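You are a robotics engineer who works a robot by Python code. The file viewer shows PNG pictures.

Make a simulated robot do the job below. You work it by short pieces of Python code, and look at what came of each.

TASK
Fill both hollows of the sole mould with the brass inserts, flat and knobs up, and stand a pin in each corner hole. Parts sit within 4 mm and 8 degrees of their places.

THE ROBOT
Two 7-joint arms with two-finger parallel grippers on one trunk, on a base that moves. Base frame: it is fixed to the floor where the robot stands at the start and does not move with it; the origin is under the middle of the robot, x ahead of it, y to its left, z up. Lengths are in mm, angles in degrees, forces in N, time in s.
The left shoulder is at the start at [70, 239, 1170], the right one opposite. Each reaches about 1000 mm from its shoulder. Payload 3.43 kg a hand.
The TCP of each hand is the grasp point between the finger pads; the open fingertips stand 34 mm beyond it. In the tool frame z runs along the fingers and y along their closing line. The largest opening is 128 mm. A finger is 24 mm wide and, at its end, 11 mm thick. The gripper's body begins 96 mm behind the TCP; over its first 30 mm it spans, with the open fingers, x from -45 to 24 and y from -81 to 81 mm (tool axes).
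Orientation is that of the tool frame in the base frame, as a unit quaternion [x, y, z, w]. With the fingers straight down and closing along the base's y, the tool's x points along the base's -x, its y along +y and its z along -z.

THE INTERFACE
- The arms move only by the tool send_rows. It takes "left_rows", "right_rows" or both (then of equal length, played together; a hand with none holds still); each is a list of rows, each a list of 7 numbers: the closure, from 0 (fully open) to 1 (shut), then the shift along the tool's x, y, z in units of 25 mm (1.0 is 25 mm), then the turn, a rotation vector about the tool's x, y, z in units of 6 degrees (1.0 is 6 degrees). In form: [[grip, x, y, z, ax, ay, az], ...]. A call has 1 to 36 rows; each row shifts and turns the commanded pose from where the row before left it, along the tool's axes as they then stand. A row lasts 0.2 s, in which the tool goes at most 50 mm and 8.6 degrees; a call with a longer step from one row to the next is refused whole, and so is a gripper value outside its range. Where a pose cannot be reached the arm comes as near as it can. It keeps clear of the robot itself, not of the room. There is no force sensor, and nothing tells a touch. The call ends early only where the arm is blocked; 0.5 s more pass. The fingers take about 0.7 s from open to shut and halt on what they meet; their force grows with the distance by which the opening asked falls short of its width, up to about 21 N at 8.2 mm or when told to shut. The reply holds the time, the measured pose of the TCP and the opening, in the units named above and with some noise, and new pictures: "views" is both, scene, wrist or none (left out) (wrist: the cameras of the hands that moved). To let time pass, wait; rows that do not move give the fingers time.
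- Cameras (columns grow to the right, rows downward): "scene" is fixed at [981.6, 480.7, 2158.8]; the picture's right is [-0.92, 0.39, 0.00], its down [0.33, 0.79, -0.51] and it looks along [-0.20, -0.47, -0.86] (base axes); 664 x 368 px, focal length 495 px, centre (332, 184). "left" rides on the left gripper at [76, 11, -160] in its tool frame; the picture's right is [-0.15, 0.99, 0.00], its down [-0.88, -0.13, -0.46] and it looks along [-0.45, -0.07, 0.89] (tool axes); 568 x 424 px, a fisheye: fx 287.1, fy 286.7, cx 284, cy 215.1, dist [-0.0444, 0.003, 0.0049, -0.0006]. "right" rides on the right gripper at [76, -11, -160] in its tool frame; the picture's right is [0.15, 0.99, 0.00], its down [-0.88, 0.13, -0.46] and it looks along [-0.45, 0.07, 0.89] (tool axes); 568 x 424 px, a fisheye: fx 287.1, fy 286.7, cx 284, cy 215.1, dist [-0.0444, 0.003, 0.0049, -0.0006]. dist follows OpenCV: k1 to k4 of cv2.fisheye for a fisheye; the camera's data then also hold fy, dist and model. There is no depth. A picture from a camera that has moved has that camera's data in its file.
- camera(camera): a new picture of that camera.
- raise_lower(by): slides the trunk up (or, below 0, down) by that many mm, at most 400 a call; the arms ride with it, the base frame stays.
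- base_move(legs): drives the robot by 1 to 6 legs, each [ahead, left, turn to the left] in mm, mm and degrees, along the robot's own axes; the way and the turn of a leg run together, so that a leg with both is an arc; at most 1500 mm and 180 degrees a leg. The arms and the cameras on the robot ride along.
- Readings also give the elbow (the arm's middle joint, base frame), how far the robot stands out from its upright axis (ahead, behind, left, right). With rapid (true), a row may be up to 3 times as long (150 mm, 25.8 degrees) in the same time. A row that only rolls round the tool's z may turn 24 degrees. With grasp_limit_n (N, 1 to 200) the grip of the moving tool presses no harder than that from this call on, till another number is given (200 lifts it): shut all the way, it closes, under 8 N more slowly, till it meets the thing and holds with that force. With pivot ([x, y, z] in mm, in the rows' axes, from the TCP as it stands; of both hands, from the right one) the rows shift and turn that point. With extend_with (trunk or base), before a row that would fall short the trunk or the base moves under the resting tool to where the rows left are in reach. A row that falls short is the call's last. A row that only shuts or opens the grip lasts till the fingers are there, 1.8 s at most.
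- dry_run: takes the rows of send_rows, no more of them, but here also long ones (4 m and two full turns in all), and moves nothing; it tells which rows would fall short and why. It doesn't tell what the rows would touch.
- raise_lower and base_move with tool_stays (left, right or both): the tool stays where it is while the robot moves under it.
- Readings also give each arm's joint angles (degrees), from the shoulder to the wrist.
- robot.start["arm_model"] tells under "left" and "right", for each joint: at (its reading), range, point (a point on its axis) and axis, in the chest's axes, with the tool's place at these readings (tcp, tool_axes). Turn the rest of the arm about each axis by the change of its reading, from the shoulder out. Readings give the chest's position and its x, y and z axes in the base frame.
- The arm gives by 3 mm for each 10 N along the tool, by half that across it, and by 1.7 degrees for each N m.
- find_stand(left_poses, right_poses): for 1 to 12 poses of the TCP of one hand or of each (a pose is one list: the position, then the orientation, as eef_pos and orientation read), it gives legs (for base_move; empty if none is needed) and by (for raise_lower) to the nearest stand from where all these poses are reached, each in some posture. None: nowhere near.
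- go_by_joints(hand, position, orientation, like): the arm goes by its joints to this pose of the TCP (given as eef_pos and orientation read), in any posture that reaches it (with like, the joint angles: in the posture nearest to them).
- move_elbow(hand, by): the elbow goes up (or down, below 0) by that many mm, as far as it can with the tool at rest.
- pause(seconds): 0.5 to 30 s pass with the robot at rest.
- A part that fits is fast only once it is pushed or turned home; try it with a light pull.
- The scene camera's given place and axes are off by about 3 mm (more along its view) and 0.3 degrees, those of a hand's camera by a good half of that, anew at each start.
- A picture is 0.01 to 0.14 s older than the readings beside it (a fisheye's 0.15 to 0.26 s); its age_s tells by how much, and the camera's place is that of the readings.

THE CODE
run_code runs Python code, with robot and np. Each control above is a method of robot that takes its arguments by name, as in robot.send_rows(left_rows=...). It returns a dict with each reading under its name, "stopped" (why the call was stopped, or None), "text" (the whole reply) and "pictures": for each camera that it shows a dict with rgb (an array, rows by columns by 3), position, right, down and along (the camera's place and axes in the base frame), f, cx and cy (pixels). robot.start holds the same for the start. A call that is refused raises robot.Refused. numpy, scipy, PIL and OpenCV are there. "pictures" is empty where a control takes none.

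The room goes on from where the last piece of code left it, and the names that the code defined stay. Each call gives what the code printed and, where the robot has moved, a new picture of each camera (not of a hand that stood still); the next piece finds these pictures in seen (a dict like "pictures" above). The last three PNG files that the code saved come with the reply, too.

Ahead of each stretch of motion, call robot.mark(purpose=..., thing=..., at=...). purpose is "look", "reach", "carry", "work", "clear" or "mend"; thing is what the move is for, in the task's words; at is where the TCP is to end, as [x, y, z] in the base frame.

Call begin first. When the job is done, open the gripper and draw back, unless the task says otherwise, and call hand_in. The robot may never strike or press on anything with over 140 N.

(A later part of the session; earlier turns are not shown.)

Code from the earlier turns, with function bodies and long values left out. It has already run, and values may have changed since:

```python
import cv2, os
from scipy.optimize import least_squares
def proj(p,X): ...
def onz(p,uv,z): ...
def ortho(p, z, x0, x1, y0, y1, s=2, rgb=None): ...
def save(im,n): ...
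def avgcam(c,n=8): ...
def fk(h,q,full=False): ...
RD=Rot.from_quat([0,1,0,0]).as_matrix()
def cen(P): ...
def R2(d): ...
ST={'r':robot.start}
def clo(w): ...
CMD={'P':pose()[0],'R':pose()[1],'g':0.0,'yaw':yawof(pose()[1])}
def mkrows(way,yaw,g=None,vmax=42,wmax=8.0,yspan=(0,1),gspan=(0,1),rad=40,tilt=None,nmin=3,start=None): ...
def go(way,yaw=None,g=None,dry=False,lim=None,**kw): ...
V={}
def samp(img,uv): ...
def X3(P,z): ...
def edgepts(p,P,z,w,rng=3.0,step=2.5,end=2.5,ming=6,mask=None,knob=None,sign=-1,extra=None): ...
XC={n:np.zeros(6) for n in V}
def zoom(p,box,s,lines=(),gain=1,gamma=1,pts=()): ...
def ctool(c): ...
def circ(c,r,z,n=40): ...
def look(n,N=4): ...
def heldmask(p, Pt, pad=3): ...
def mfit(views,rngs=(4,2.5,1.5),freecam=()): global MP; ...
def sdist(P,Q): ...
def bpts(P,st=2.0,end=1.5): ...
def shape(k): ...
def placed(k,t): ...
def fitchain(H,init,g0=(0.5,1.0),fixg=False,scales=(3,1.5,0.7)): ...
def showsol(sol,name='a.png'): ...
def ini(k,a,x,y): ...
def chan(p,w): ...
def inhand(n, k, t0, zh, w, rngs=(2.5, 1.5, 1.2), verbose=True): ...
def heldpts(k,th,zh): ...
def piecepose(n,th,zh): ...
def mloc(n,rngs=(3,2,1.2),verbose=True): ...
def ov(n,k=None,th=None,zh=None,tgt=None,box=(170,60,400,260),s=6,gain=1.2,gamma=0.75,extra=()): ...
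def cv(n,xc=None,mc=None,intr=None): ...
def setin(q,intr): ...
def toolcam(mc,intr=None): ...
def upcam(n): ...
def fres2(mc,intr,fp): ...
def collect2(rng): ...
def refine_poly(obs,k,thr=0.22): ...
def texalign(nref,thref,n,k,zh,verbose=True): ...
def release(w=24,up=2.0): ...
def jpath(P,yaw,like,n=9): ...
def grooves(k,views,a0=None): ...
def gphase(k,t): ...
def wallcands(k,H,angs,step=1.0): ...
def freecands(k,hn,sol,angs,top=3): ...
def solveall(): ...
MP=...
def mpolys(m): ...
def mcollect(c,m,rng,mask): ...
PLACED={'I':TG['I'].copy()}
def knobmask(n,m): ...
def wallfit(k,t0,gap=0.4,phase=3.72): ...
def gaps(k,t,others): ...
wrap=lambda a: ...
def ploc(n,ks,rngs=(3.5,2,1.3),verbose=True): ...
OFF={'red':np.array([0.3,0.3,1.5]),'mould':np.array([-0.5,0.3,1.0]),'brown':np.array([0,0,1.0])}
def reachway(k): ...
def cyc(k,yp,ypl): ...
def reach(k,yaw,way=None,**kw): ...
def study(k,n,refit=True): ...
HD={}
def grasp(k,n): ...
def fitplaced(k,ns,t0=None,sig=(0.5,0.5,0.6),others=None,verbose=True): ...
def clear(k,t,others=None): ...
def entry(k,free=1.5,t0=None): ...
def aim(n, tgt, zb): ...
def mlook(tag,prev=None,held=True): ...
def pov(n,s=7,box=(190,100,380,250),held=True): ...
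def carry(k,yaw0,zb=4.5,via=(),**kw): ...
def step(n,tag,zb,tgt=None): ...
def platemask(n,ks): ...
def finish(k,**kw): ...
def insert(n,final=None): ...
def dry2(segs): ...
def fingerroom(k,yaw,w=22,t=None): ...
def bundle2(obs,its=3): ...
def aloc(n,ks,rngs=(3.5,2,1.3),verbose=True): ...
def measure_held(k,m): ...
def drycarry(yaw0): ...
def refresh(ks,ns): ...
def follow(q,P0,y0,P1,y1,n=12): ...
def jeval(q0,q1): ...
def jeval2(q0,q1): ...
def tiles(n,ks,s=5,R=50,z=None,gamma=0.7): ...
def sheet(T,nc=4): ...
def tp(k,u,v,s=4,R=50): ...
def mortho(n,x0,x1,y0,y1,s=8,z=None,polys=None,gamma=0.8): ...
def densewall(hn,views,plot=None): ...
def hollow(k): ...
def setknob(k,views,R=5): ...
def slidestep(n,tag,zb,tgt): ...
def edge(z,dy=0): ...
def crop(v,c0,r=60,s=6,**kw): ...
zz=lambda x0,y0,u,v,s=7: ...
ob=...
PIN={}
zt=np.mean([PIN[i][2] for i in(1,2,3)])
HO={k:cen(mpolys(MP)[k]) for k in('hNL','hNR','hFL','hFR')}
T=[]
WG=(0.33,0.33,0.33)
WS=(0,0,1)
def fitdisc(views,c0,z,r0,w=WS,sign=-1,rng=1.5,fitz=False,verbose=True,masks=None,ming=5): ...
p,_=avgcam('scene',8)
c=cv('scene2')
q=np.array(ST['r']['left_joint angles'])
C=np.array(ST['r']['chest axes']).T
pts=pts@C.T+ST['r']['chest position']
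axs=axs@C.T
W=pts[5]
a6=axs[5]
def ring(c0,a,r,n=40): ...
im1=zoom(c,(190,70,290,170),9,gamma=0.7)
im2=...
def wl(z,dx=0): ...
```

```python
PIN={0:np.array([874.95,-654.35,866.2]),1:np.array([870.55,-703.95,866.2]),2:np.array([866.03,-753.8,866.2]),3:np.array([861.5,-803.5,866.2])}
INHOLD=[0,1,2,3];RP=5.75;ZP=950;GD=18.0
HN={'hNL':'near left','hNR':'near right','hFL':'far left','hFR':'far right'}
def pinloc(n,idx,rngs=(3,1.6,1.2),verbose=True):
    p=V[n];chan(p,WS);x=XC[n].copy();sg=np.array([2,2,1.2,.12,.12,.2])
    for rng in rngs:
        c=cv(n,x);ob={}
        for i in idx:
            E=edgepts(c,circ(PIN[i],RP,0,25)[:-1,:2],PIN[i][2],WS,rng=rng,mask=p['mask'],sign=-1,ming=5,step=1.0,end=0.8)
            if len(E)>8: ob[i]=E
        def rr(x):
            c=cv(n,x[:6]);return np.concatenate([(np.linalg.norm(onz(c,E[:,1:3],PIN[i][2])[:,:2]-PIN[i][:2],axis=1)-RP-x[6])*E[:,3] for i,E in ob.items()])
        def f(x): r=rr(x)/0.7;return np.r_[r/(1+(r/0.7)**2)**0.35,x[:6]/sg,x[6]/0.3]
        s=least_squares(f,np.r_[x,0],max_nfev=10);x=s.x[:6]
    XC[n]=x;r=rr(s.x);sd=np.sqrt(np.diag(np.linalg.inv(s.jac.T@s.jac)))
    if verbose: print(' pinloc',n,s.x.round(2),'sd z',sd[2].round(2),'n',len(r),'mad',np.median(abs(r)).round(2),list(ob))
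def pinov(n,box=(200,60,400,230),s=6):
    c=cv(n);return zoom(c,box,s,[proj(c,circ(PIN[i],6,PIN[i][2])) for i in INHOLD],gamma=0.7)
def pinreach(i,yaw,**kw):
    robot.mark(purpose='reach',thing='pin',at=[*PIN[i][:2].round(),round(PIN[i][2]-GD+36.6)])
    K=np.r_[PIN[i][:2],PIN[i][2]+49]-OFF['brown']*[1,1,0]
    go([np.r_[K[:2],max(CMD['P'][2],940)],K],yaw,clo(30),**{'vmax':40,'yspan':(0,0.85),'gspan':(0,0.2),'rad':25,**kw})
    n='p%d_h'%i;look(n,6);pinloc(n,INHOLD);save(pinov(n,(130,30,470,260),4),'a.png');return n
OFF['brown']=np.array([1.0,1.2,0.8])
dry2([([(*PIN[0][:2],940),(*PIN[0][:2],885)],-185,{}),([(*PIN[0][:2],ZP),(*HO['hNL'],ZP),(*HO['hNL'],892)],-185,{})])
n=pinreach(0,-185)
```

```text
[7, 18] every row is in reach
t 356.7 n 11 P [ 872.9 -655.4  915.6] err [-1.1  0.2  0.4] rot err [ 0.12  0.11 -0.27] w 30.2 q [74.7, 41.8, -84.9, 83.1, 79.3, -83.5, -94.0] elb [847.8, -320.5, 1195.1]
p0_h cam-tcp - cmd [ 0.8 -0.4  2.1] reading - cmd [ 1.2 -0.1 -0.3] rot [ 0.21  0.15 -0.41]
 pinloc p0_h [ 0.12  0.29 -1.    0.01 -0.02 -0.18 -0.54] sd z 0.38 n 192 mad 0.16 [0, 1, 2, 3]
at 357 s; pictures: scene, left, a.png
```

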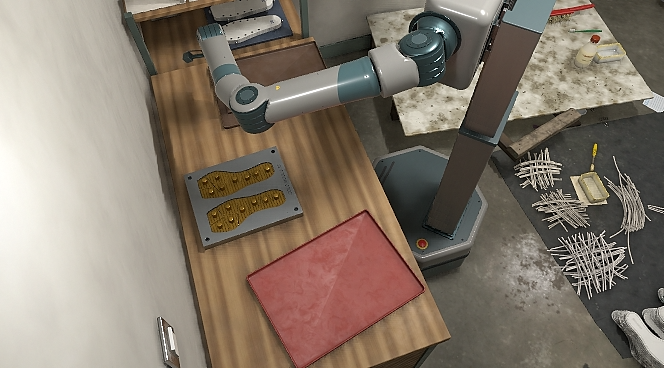

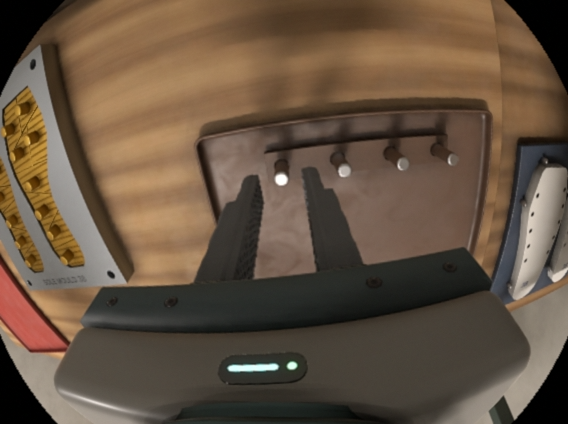

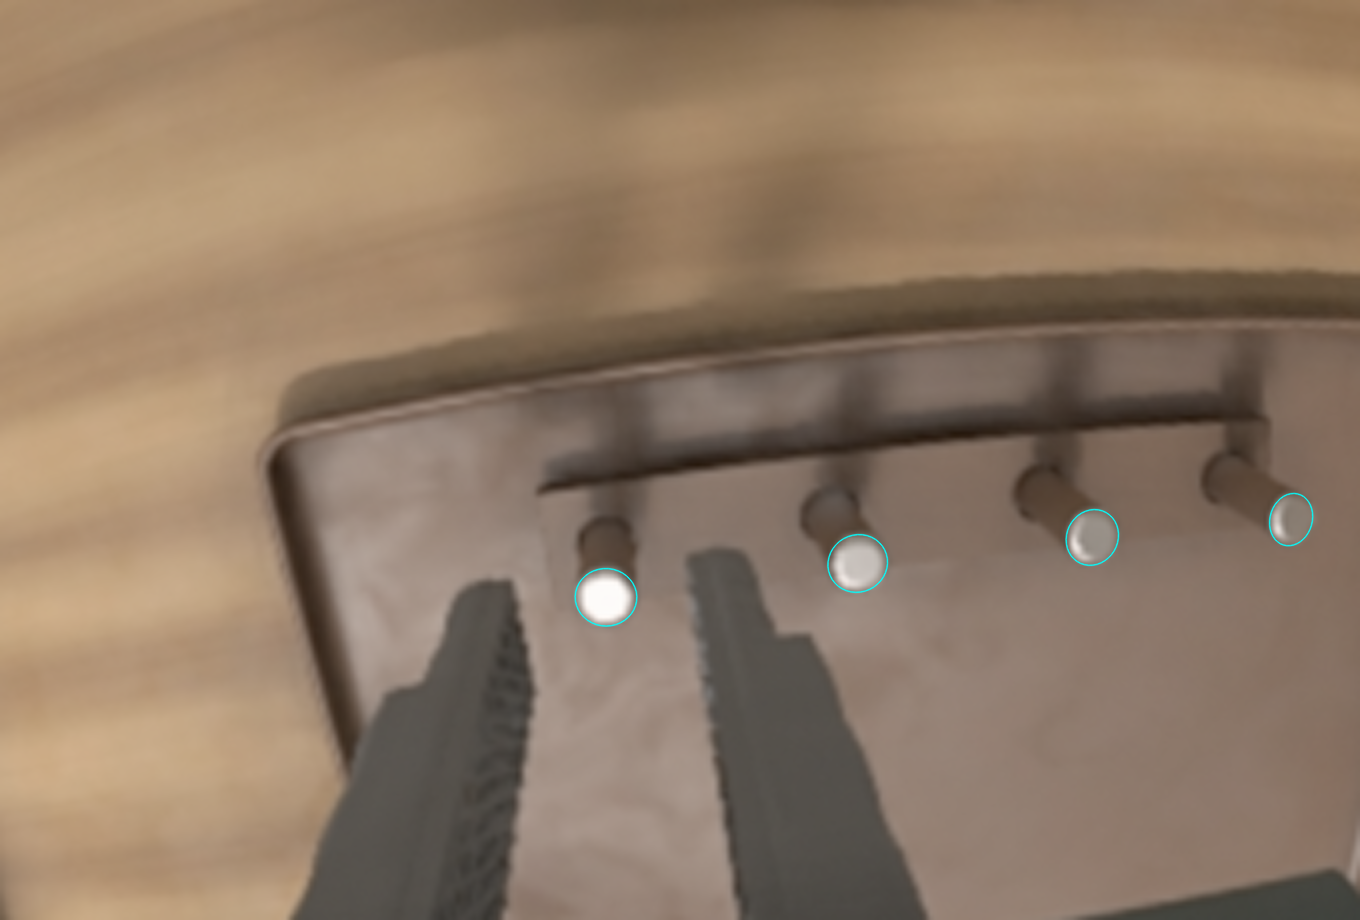

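```python
def pingrasp(i,n):
    yw=CMD['yaw'];tgt=np.r_[PIN[i][:2]-R2(yw)@[0,-0.25],PIN[i][2]-GD+36.6]
    P,Rt=ctool(cv(n));OFF['brown']=P-V[n]['cmd']['P'];Pn=V[n]['cmd']['P']+tgt-P;print('move',(tgt-P).round(1))
    go([np.r_[Pn[:2],(Pn[2]+CMD['P'][2])/2+6],Pn],vmax=10,rad=5)
    m='p%d_o'%i;look(m,6);pinloc(m,INHOLD);P,Rt=ctool(cv(m));e=R2(-yw)@(tgt-P)[:2];print('left to go',e.round(2),(tgt-P)[2].round(2))
    HD['open']=m
    if abs(e[1])>0.8:
        go([CMD['P']+np.r_[R2(yw)@[0,e[1]],0]],nmin=1)
    r=robot.send_rows(left_rows=[[clo(15),0,0,0,0,0,0],[1,0,0,0,0,0,0]]);ST['r']=r;CMD['g']=1.0;print('w',r['left_gripper_width'],r['stopped'])
    g='p%d_g'%i;look(g,6);INHOLD.remove(i)
    if INHOLD: pinloc(g,INHOLD)
    P,Rt=ctool(cv(g));U=Rt@RD.T;t0=U.T@(PIN[i]-P);print('top in hand',t0.round(2),'tilt',np.degrees(U[:2,2]).round(2))
    HD.update(k='p%d'%i,top=t0,axis=U.T@[0,0,1.],ref=g)
    save(np.hstack([zoom(V[m],(240,130,330,230),8,[proj(cv(m),circ(PIN[i],6,PIN[i][2]))],gamma=0.7),zoom(V[g],(240,130,330,230),8,[proj(upcam(g),circ(t0,6,t0[2]))],gamma=0.7)]),'a.png')
    return g
g=pingrasp(0,n)
```

```text
move [ -0.1   0.8 -31.4]
t 358.7 n 5 P [ 873.6 -654.8  883.5] err [-0.2 -0.1 -0.3] rot err [ 0.12  0.11 -0.27] w 30.2 q [72.1, 41.2, -85.3, 81.4, 77.7, -81.0, -94.7] elb [843.4, -318.7, 1177.4]
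p0_o cam-tcp - cmd [-0.2  1.2  0.6] reading - cmd [-0.4 -0.2 -0.4] rot [ 0.17  0.11 -0.39]
 pinloc p0_o [ 0.49 -0.7  -1.14  0.05 -0.03 -0.07 -0.54] sd z 0.35 n 171 mad 0.24 [0, 1, 2, 3]
left to go [-0.69  0.55] 1.56
w 10.8 None
p0_g cam-tcp - cmd [-0.1  1.1  0.8] reading - cmd [-0.4 -0.2 -0.2] rot [ 0.25  0.12 -0.38]
 pinloc p0_g [ 0.38 -0.22 -0.72  0.02 -0.03  0.03 -0.43] sd z 0.51 n 140 mad 0.26 [1, 2, 3]
top in hand [ -0.82   0.52 -17.58] tilt [ 0.09 -0.27]
at 361 s; pictures: scene, left, a.png
```

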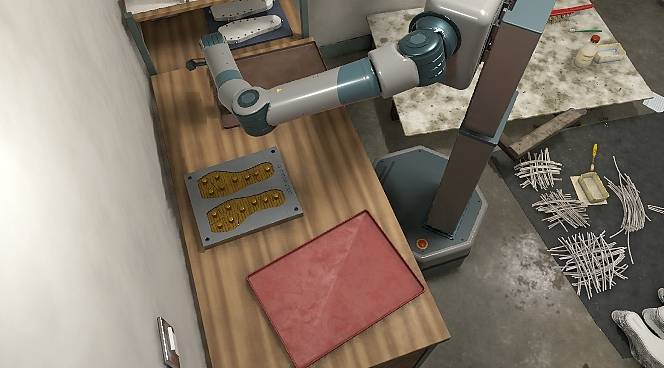

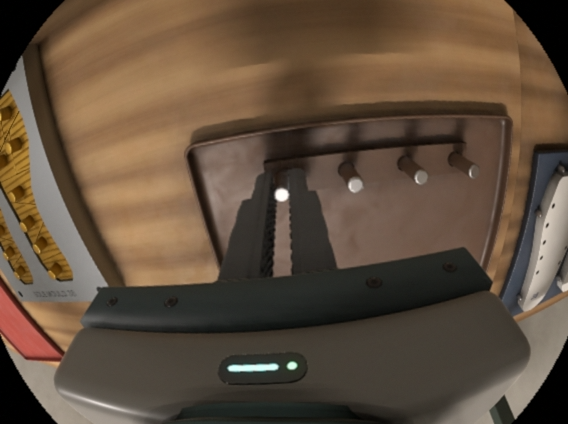

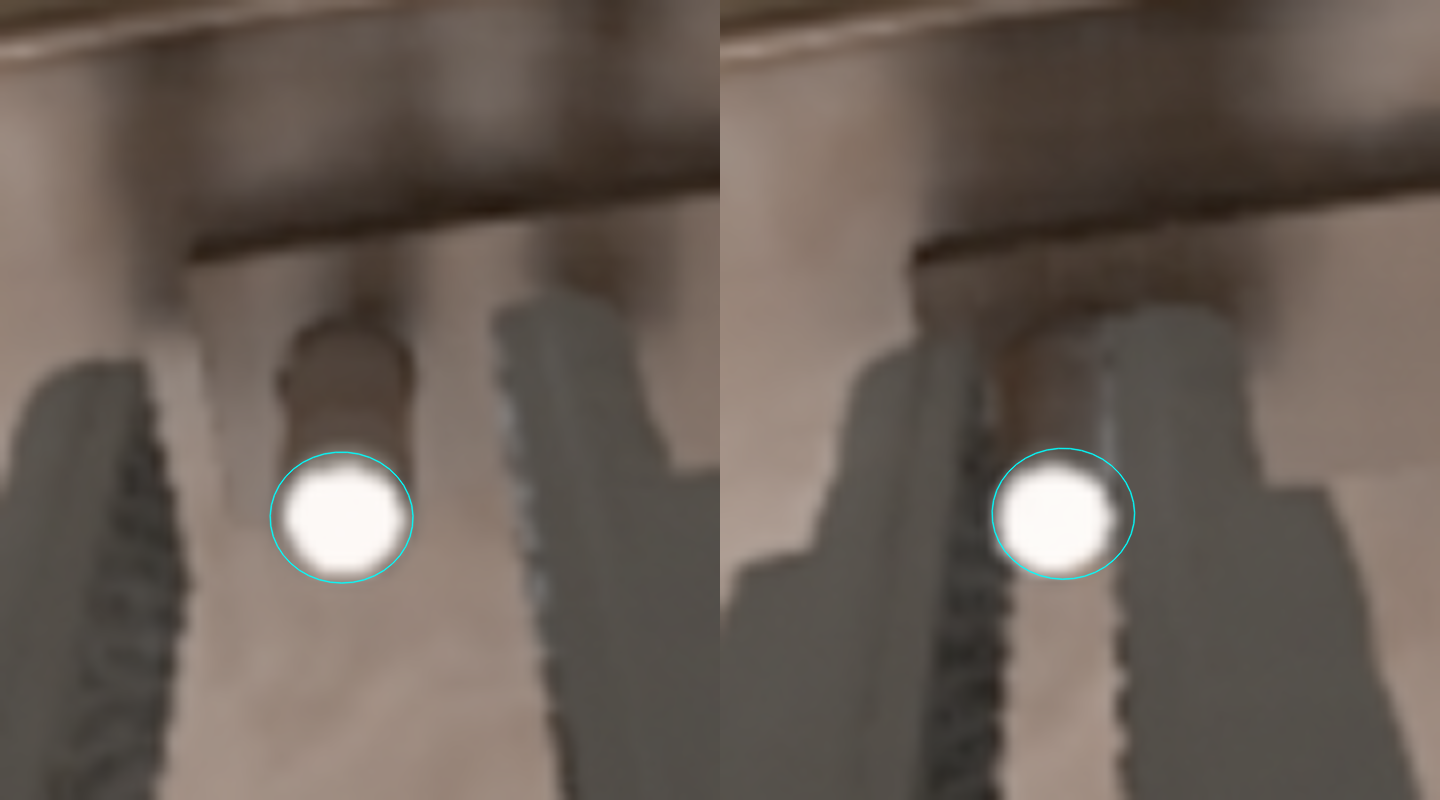

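```python
def topinhand(n,t0=None,verbose=True):
    t0=HD['top'] if t0 is None else t0;chan(V[n],WS);c=upcam(n)
    return fitdisc([c],t0,t0[2],5.2,rng=1.5,masks=np.zeros((424,568),np.uint8),verbose=verbose)
x=topinhand(g);HD['top'][:2]=x[:2];LP=41.9
def pinbot(n,L=None):
    P,Rt=ctool(cv(n));U=Rt@RD.T;return P+U@(HD['top']-HD['axis']*(LP if L is None else L)),np.degrees((U@HD['axis'])[:2])
def pinmask(p):
    tc=upcam(p);t=HD['top'];m=V[p]['mask'].copy()
    cv2.fillConvexPoly(m,cv2.convexHull(np.round(proj(tc,np.r_[circ(t,8,t[2],12),circ(t,8,t[2]-LP-1,12)])).astype(np.int32)),1);return m
PINNED={}
def plook(tag,held=True):
    n=HD['k']+tag;p=look(n,6);p['mask2']=pinmask(n) if held else p['mask'].copy()
    def pm():
        for h,X in PINNED.items(): cv2.fillConvexPoly(p['mask2'],cv2.convexHull(np.round(proj(cv(n),np.r_[circ(X,10,MP[3],12),circ(X,10,MP[3]+31,12)])).astype(np.int32)),1)
    pm();mloc(n,(4,2.5),False);p['mask2']=knobmask(n,p['mask2']);platemask(n,list(PLACED));mloc(n,(1.5,1.2))
    OFF['mould']=ctool(cv(n))[0]-CMD['P'];return n
def pshow(n,h,box=(245,125,325,215),s=9):
    c=cv(n);u=upcam(n);t=HD['top'];b=t-HD['axis']*LP
    save(np.hstack([zoom(c,box,s,gamma=0.7),zoom(c,box,s,[proj(c,circ(HO[h],6.3,MP[3])),proj(u,circ(t,5.2,t[2])),proj(u,circ(b,5.7,b[2]))],gamma=0.7)]),'a.png')
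def paim(n,h,zb):
    B,tilt=pinbot(n);d=np.r_[HO[h],MP[3]+zb]-B;HD['err']=B[:2]-HO[h];HD['zb']=B[2]-MP[3]
    print(' ',n,'pin error',HD['err'].round(2),'foot over rim',round(HD['zb'],1),'tilt',tilt.round(2));return V[n]['cmd']['P']+d
def pincarry(h,yaw,zb=6,**kw):
    b=HD['top']-HD['axis']*LP;P=np.r_[HO[h]-R2(yaw)@b[:2],MP[3]+zb-b[2]]-OFF['mould'];x,y,z=CMD['P']
    robot.mark(purpose='carry',thing='pin into the %s corner hole'%HN[h],at=[*P[:2].round(),round(MP[3]-13-b[2])])
    r1,e1=mkrows([(x,y,z+15)],CMD['yaw'],vmax=9,nmin=2)
    r2,e2=mkrows([(x,y,ZP),(*P[:2],ZP),P],yaw,start=e1,**{'vmax':38,'rad':18,'yspan':(0.15,0.85),**kw})
    rows=r1+r2;txt=robot.dry_run(left_rows=rows[:36])['text'];assert 'every row' in txt and len(rows)<=36,txt
    r=robot.send_rows(left_rows=rows);ST['r']=r
    if r['stopped']: print(r['text']);raise RuntimeError('stopped')
    CMD.update(e2);print(r['time_s'],r['left_gripper_width'],r['left_joint angles'])
    n=plook('_a');paim(n,h,0);pshow(n,h);return n
HO={k:cen(mpolys(MP)[k]) for k in HN};OFF['mould']=np.array([1.8,0.3,0.3])
n=pincarry('hNL',-185,zb=7)
```

```text
disc [ -0.44  -0.3    4.74 -17.58] n 48 mad 0.14
366.1 10.8 [63.8, 103.7, -95.1, 129.1, 74.4, -62.9, -106.5]
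p0_a cam-tcp - cmd [-0.1  1.   0.3] reading - cmd [0.5 0.4 0.1] rot [ 0.31  0.17 -0.55]
 mloc p0_a [ 1.25 -0.18  0.25 -0.01 -0.03  0.06] n 120 mad 0.03
  p0_a pin error [-0.76  0.72] foot over rim 7.3 tilt [ 0.05 -0.03]
at 367 s; pictures: scene, left, a.png
```

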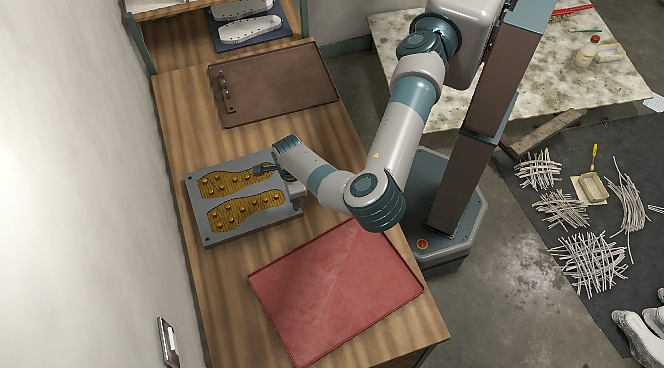

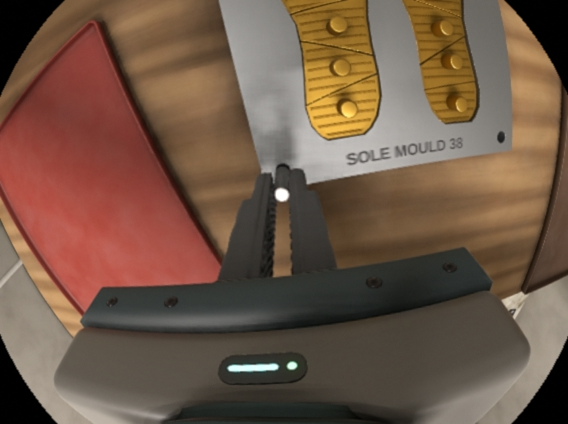

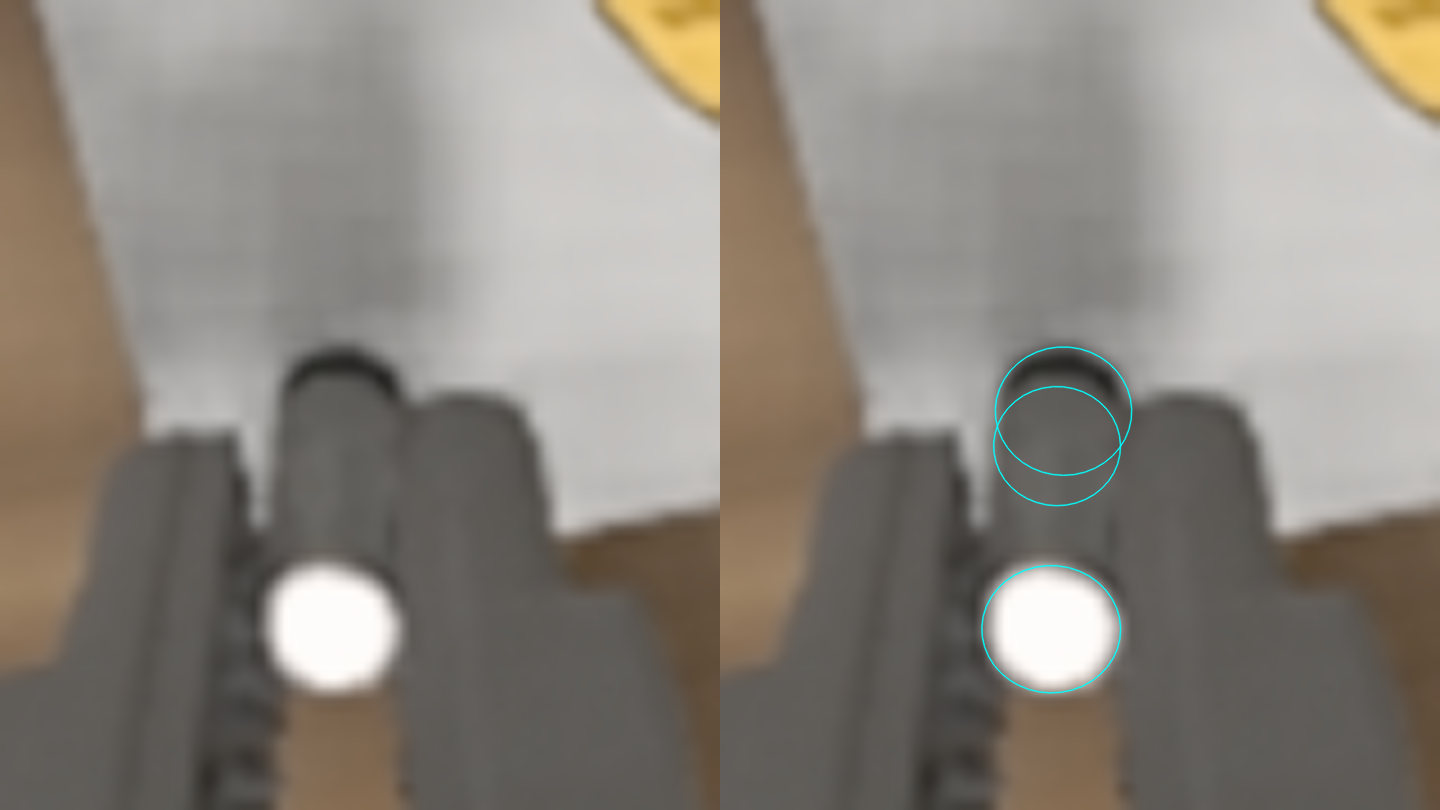

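```python
def footprof(n,plot=True):
    u=upcam(n);t=HD['top'];b=t-HD['axis']*LP;img=chan(V[n],WG);d=np.arange(2,13,0.25)
    out=[]
    for a in(180-40,180-20,180-8,180+8,180+30):
        e=np.array([np.cos(np.radians(a)),np.sin(np.radians(a))]);pr=samp(img,proj(u,X3(b[:2]+d[:,None]*e,b[2])));out.append(pr)
        print(a,' '.join('%d'%v for v in pr[::2]))
    print('d  ',' '.join('%.1f'%v for v in d[::2]))
footprof(n);topinhand(n);print(HD['top'],HD['axis'],upcam(n)['position'])
save(np.hstack([zoom(V[n],(265,155,300,205),20,gamma=0.6),zoom(V['p0_o'],(265,155,300,205),20,gamma=0.6)]),'a.png')
```

```text
140 61 60 59 59 58 59 58 55 50 40 27 17 21 42 70 97 115 123 125 124 124 125
160 61 60 59 58 58 58 58 57 54 44 31 21 18 26 43 65 87 101 107 109 108 106
172 62 60 60 59 59 59 59 59 55 44 30 20 20 29 45 65 86 100 104 105 103 101
188 63 62 61 60 60 59 59 60 58 49 34 23 22 37 60 83 96 98 98 100 101 101
210 64 62 62 62 61 61 60 57 51 46 47 63 89 113 125 129 129 129 128 127 127 126
d   2.0 2.5 3.0 3.5 4.0 4.5 5.0 5.5 6.0 6.5 7.0 7.5 8.0 8.5 9.0 9.5 10.0 10.5 11.0 11.5 12.0 12.5
disc [ -0.52  -0.22   4.79 -17.58] n 48 mad 0.18
[ -0.441  -0.299 -17.58 ] [ 0.002 -0.005  1.   ] [-75.488  12.453 160.753]
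at 367 s; pictures: a.png
```

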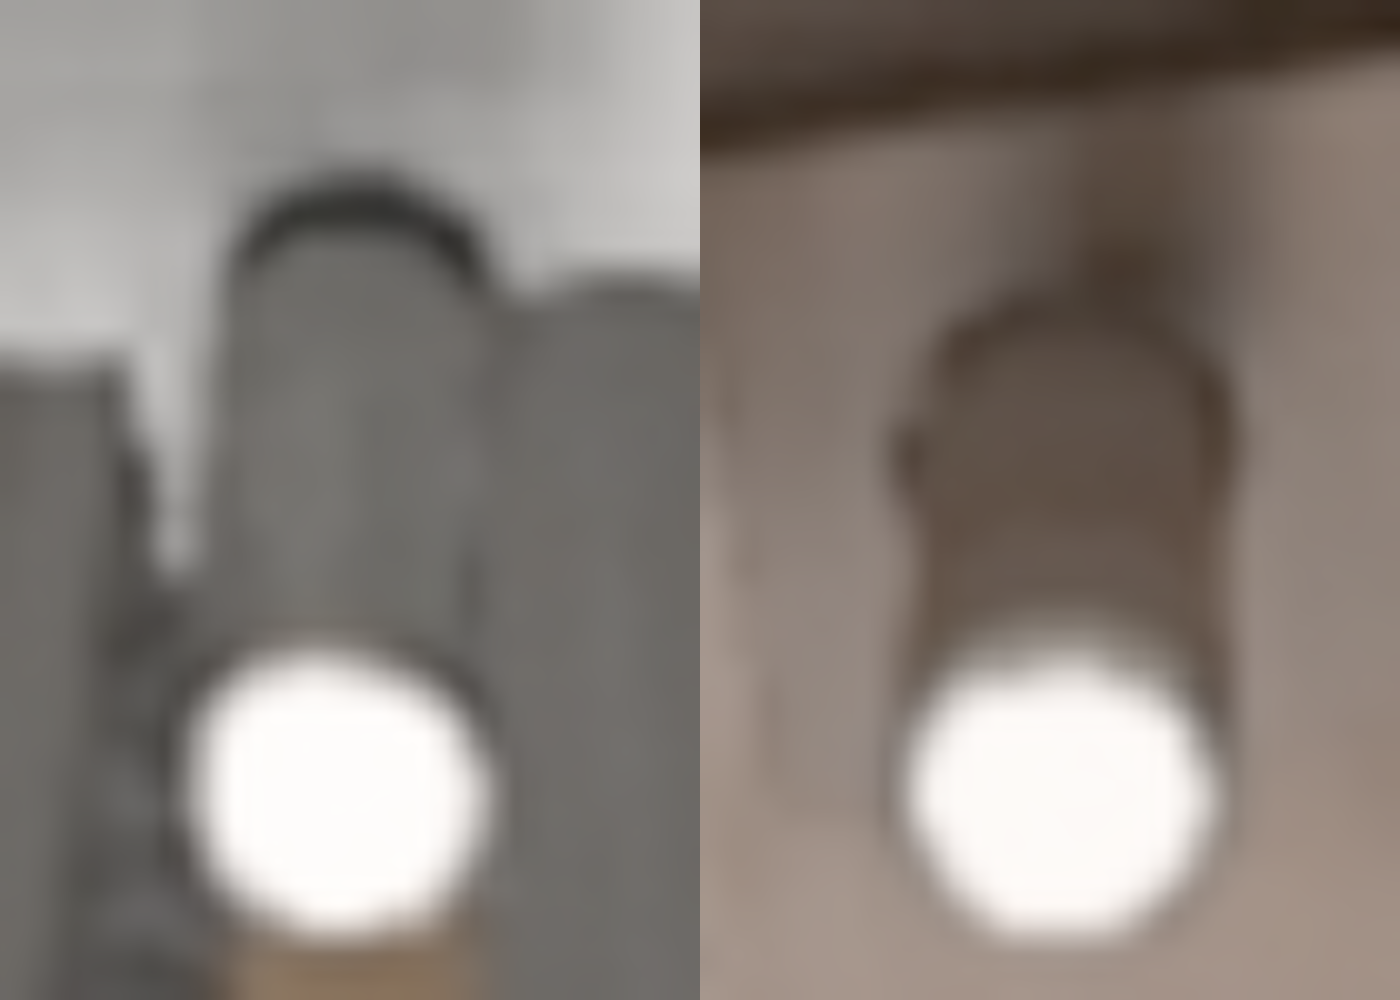

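```python
LP=43.5;HD['axis']=HD['axis']+[0.6/LP,0,0]
def pstep(n,h,tag,zb):
    Pn=paim(n,h,zb)
    if HD['zb']>2.5:
        z1=CMD['P'][2]-max(HD['zb']-3.0,0.2)
        r1,e1=mkrows([np.r_[Pn[:2],z1]],CMD['yaw'],vmax=3,nmin=1);r2,e2=mkrows([Pn],CMD['yaw'],vmax=3,nmin=3,start=e1)
        r=robot.send_rows(left_rows=r1+[[1.0,0,0,0,0,0,0]]+r2);ST['r']=r
        if r['stopped']: print(r['text']);raise RuntimeError('stopped')
        CMD.update(e2)
    else: go([Pn],vmax=3,nmin=2)
    m=plook(tag);paim(m,h,zb);pshow(m,h);HD['topnow']=topinhand(m);print('  short of aim',round(HD['zb']-zb,2));return m
n=pstep(n,'hNL','_b',-5)
```

```text
p0_a pin error [-0.17  0.66] foot over rim 5.7 tilt [-0.74  0.04]
p0_b cam-tcp - cmd [1.5 0.3 1. ] reading - cmd [ 1.   0.7 -0.9] rot [ 0.34  0.3  -0.33]
 mloc p0_b [ 0.26  0.5  -0.66  0.01 -0.02 -0.11] n 112 mad 0.04
  p0_b pin error [0.47 0.34] foot over rim -5.2 tilt [-0.6  0. ]
disc [ -0.56  -0.23   4.74 -17.58] n 48 mad 0.2
  short of aim -0.25
at 369 s; pictures: scene, left, a.png
```

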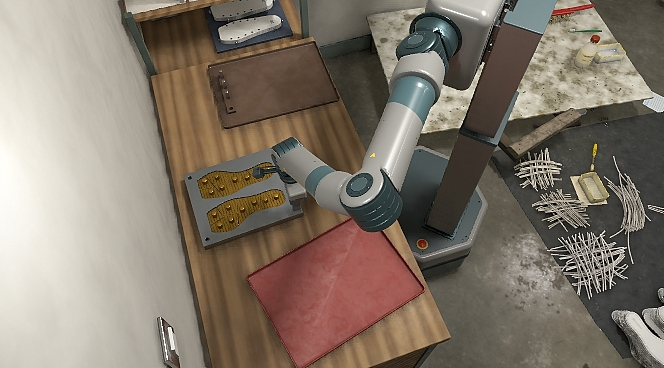

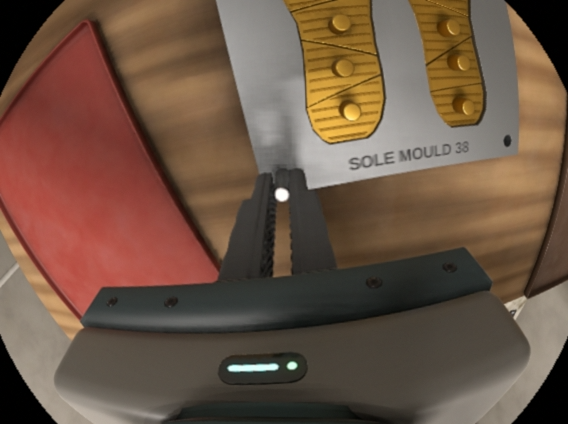

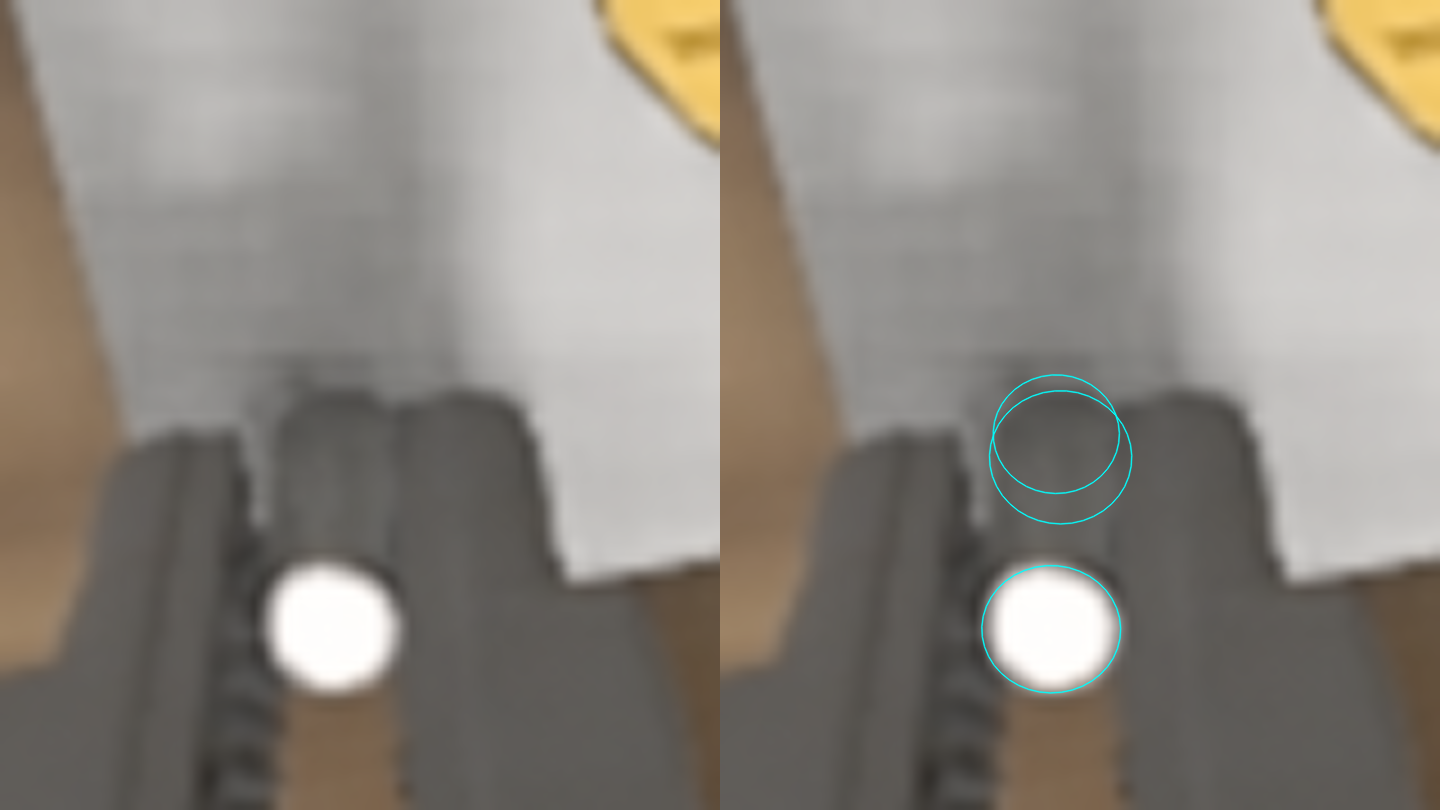

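```python
n=pstep(n,'hNL','_c',-15.5)
```

```text
p0_b pin error [0.47 0.34] foot over rim -5.2 tilt [-0.6  0. ]
t 369.9 n 5 P [ 808.9 -197.7  895.1] err [ 1.6 -0.5  2.9] rot err [ 0.47  0.21 -0.5 ] w 10.8 q [62.3, 101.9, -96.9, 127.6, 72.4, -60.4, -105.3] elb [727.7, 76.2, 1306.3]
p0_c cam-tcp - cmd [2.  0.  1.8] reading - cmd [ 1.6 -0.6  2.9] rot [ 0.35  0.35 -0.47]
 mloc p0_c [ 0.2   0.64 -0.28  0.02 -0.01 -0.01] n 108 mad 0.03
  p0_c pin error [ 0.38 -0.27] foot over rim -14.3 tilt [-0.53 -0.03]
disc [ -0.53  -0.26   4.7  -17.58] n 48 mad 0.21
  short of aim 1.21
at 370 s; pictures: scene, left, a.png
```

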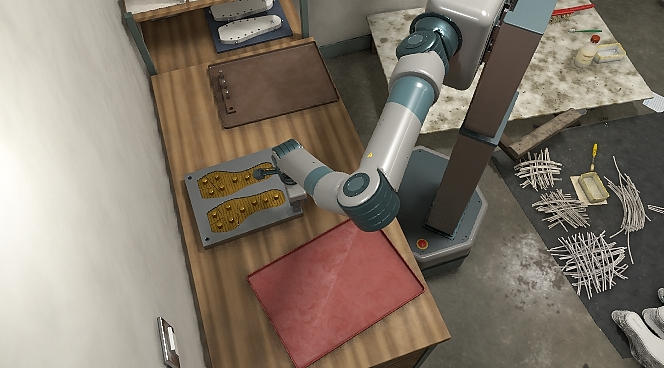

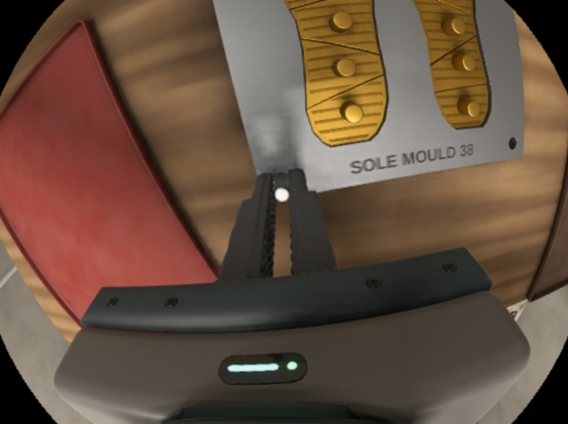

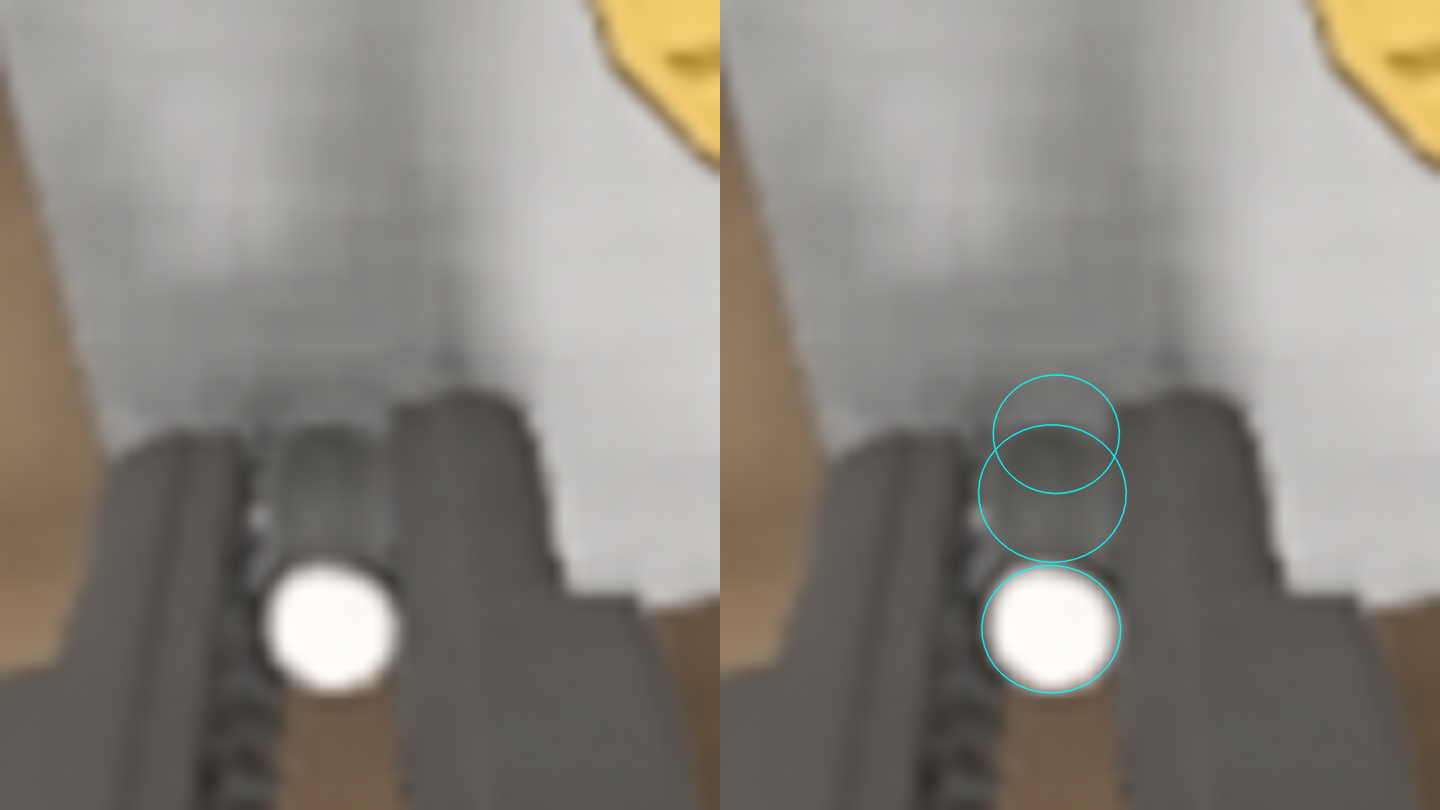

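```python
def pfinish(h,z=940,w=24):
    robot.mark(purpose='clear',thing='pin in the %s corner hole'%HN[h],at=[*CMD['P'][:2].round(),z])
    release(w,1.0);go([np.r_[CMD['P'][:2],z]],vmax=16);PINNED[h]=HO[h].copy()
    n=plook('_d',held=False);c=cv(n)
    try: x=fitdisc([n],HO[h],MP[3]+29,4.9,rng=2.5);print('top off centre',(x[:2]-HO[h]).round(2))
    except Exception as e: print(e)
    save(zoom(c,(245,125,325,215),9,[proj(c,circ(HO[h],6.3,MP[3])),proj(c,circ(HO[h],5.5,MP[3]+29))],gamma=0.7),'b.png');return n
n=pfinish('hNL')
dry2([([(*PIN[1][:2],940),(*PIN[1][:2],885)],-135,{}),([(*PIN[1][:2],ZP),(*HO['hNR'],ZP),(*HO['hNR'],892)],-135,{})])
```

```text
w 24.8 None
t 372.3 n 4 P [ 808.6 -197.   938.7] err [ 1.3  0.2 -1.3] rot err [-0.23  0.01 -0.5 ] w 24.8 q [65.1, 105.8, -91.4, 130.6, 77.9, -66.2, -108.2] elb [709.3, 97.6, 1318.0]
p0_d cam-tcp - cmd [ 1.7  2.  -0.4] reading - cmd [ 1.4  0.3 -1.2] rot [-0.25  0.18 -0.49]
 mloc p0_d [ 0.78 -1.1  -0.64 -0.02 -0.02  0.01] n 121 mad 0.04
disc [ 810.09 -196.28    4.65  875.89] n 48 mad 0.26
top off centre [ 0.13 -0.42]
[11, 19] every row is in reach
at 373 s; pictures: scene, left, b.png
```

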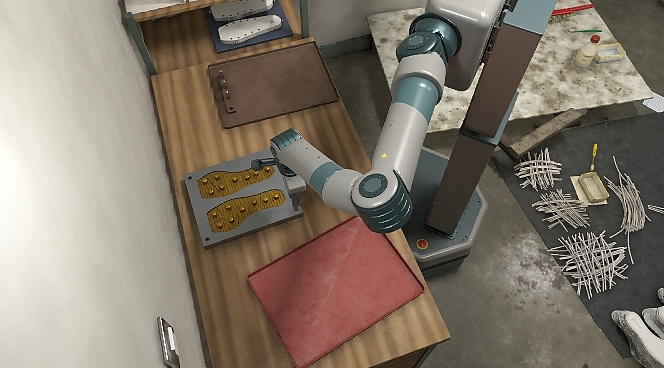

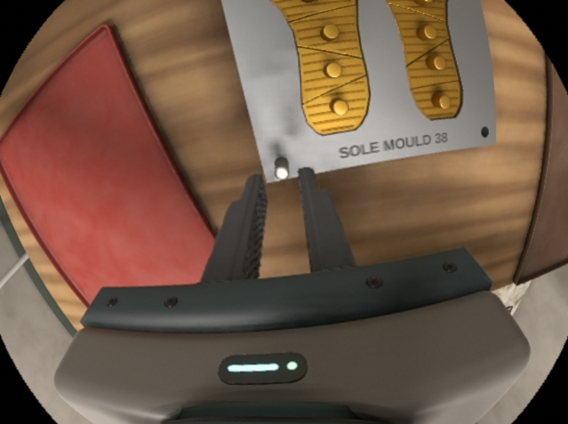

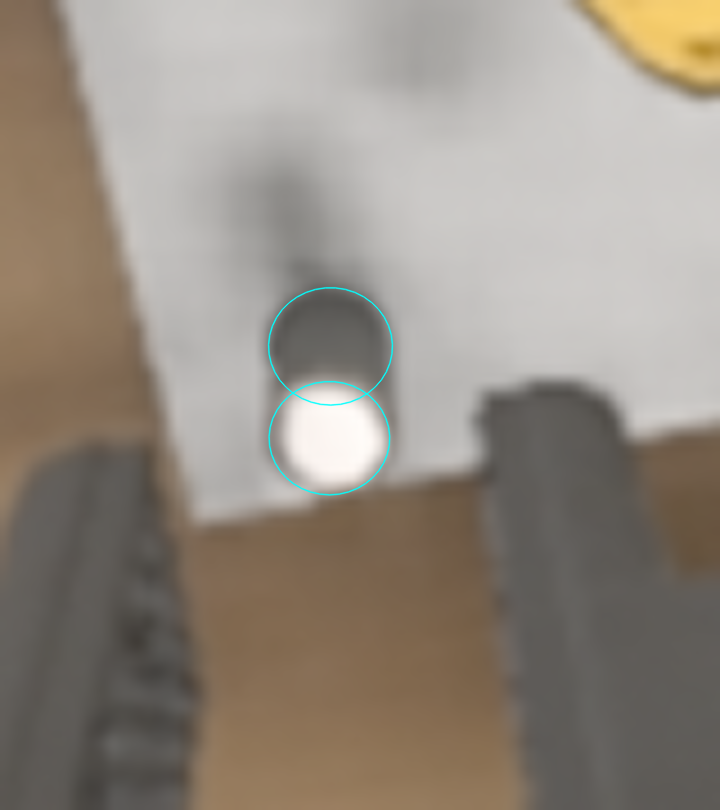

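```python
RP=5.3
n=pinreach(1,-140);save(cv2.imread('a.png')[...,::-1],'b.png');g=pingrasp(1,n)
assert 9.5<ST['r']['left_gripper_width']<12.5
x=topinhand(g)
```

```text
t 377.8 n 17 P [ 868.2 -703.6  913.6] err [-1.3  0.5 -1.6] rot err [ 0.15 -0.07 -0.38] w 30.1 q [75.4, 35.3, -84.5, 75.5, 79.0, -84.0, -50.1] elb [835.5, -364.7, 1191.2]
p1_h cam-tcp - cmd [-1.1  1.2  0.3] reading - cmd [-1.4  0.5 -1.5] rot [ 0.05 -0.12 -0.3 ]
 pinloc p1_h [ 0.32 -0.18 -0.03 -0.   -0.01  0.   -0.06] sd z 1.17 n 45 mad 0.22 [1]
move [  2.   -1.1 -30.7]
t 379.5 n 4 P [ 870.8 -703.3  883.4] err [-0.6  1.8 -1.1] rot err [ 0.15 -0.07 -0.38] w 30.1 q [73.1, 34.4, -84.7, 73.0, 77.7, -81.7, -51.4] elb [828.8, -367.3, 1179.1]
p1_o cam-tcp - cmd [-0.1  3.1 -0.1] reading - cmd [-0.8  1.8 -1.2] rot [ 0.05 -0.04 -0.31]
 pinloc p1_o [-0.42 -1.19  0.22 -0.01  0.    0.01 -0.25] sd z 1.16 n 44 mad 0.26 [1]
left to go [0.64 0.52] 0.15
w 10.8 None
p1_g cam-tcp - cmd [0.6 2.  0.2] reading - cmd [-0.6  1.6 -1.2] rot [ 0.17 -0.02 -0.34]
Traceback (most recent call last):
  File "code140", line 11, in pingrasp
    if INHOLD: pinloc(g,INHOLD)
               ~~~~~~^^^^^^^^^^
  File "code139", line 14, in pinloc
    s=least_squares(f,np.r_[x,0],max_nfev=10);x=s.x[:6]
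  File "code139", line 13, in f
    def f(x): r=rr(x)/0.7;return np.r_[r/(1+(r/0.7)**2)**0.35,x[:6]/sg,x[6]/0.3]
                ~~^^^
  File "code139", line 12, in rr
    c=cv(n,x[:6]);return np.concatenate([(np.linalg.norm(onz(c,E[:,1:3],PIN[i][2])[:,:2]-PIN[i][:2],axis=1)-RP-x[6])*E[:,3] for i,E in ob.items()])
                         ~~~~~~~~~~~~~~^^^^^^^^^^^^^^^^^^^^^^^^^^^^^^^^^^^^^^^^^^^^^^^^^^^^^^^^^^^^^^^^^^^^^^^^^^^^^^^^^^^^^^^^^^^^^^^^^^^^^^^^^^^^
ValueError: need at least one array to concatenate
at 381 s; pictures: scene, left, a.png, b.png
```

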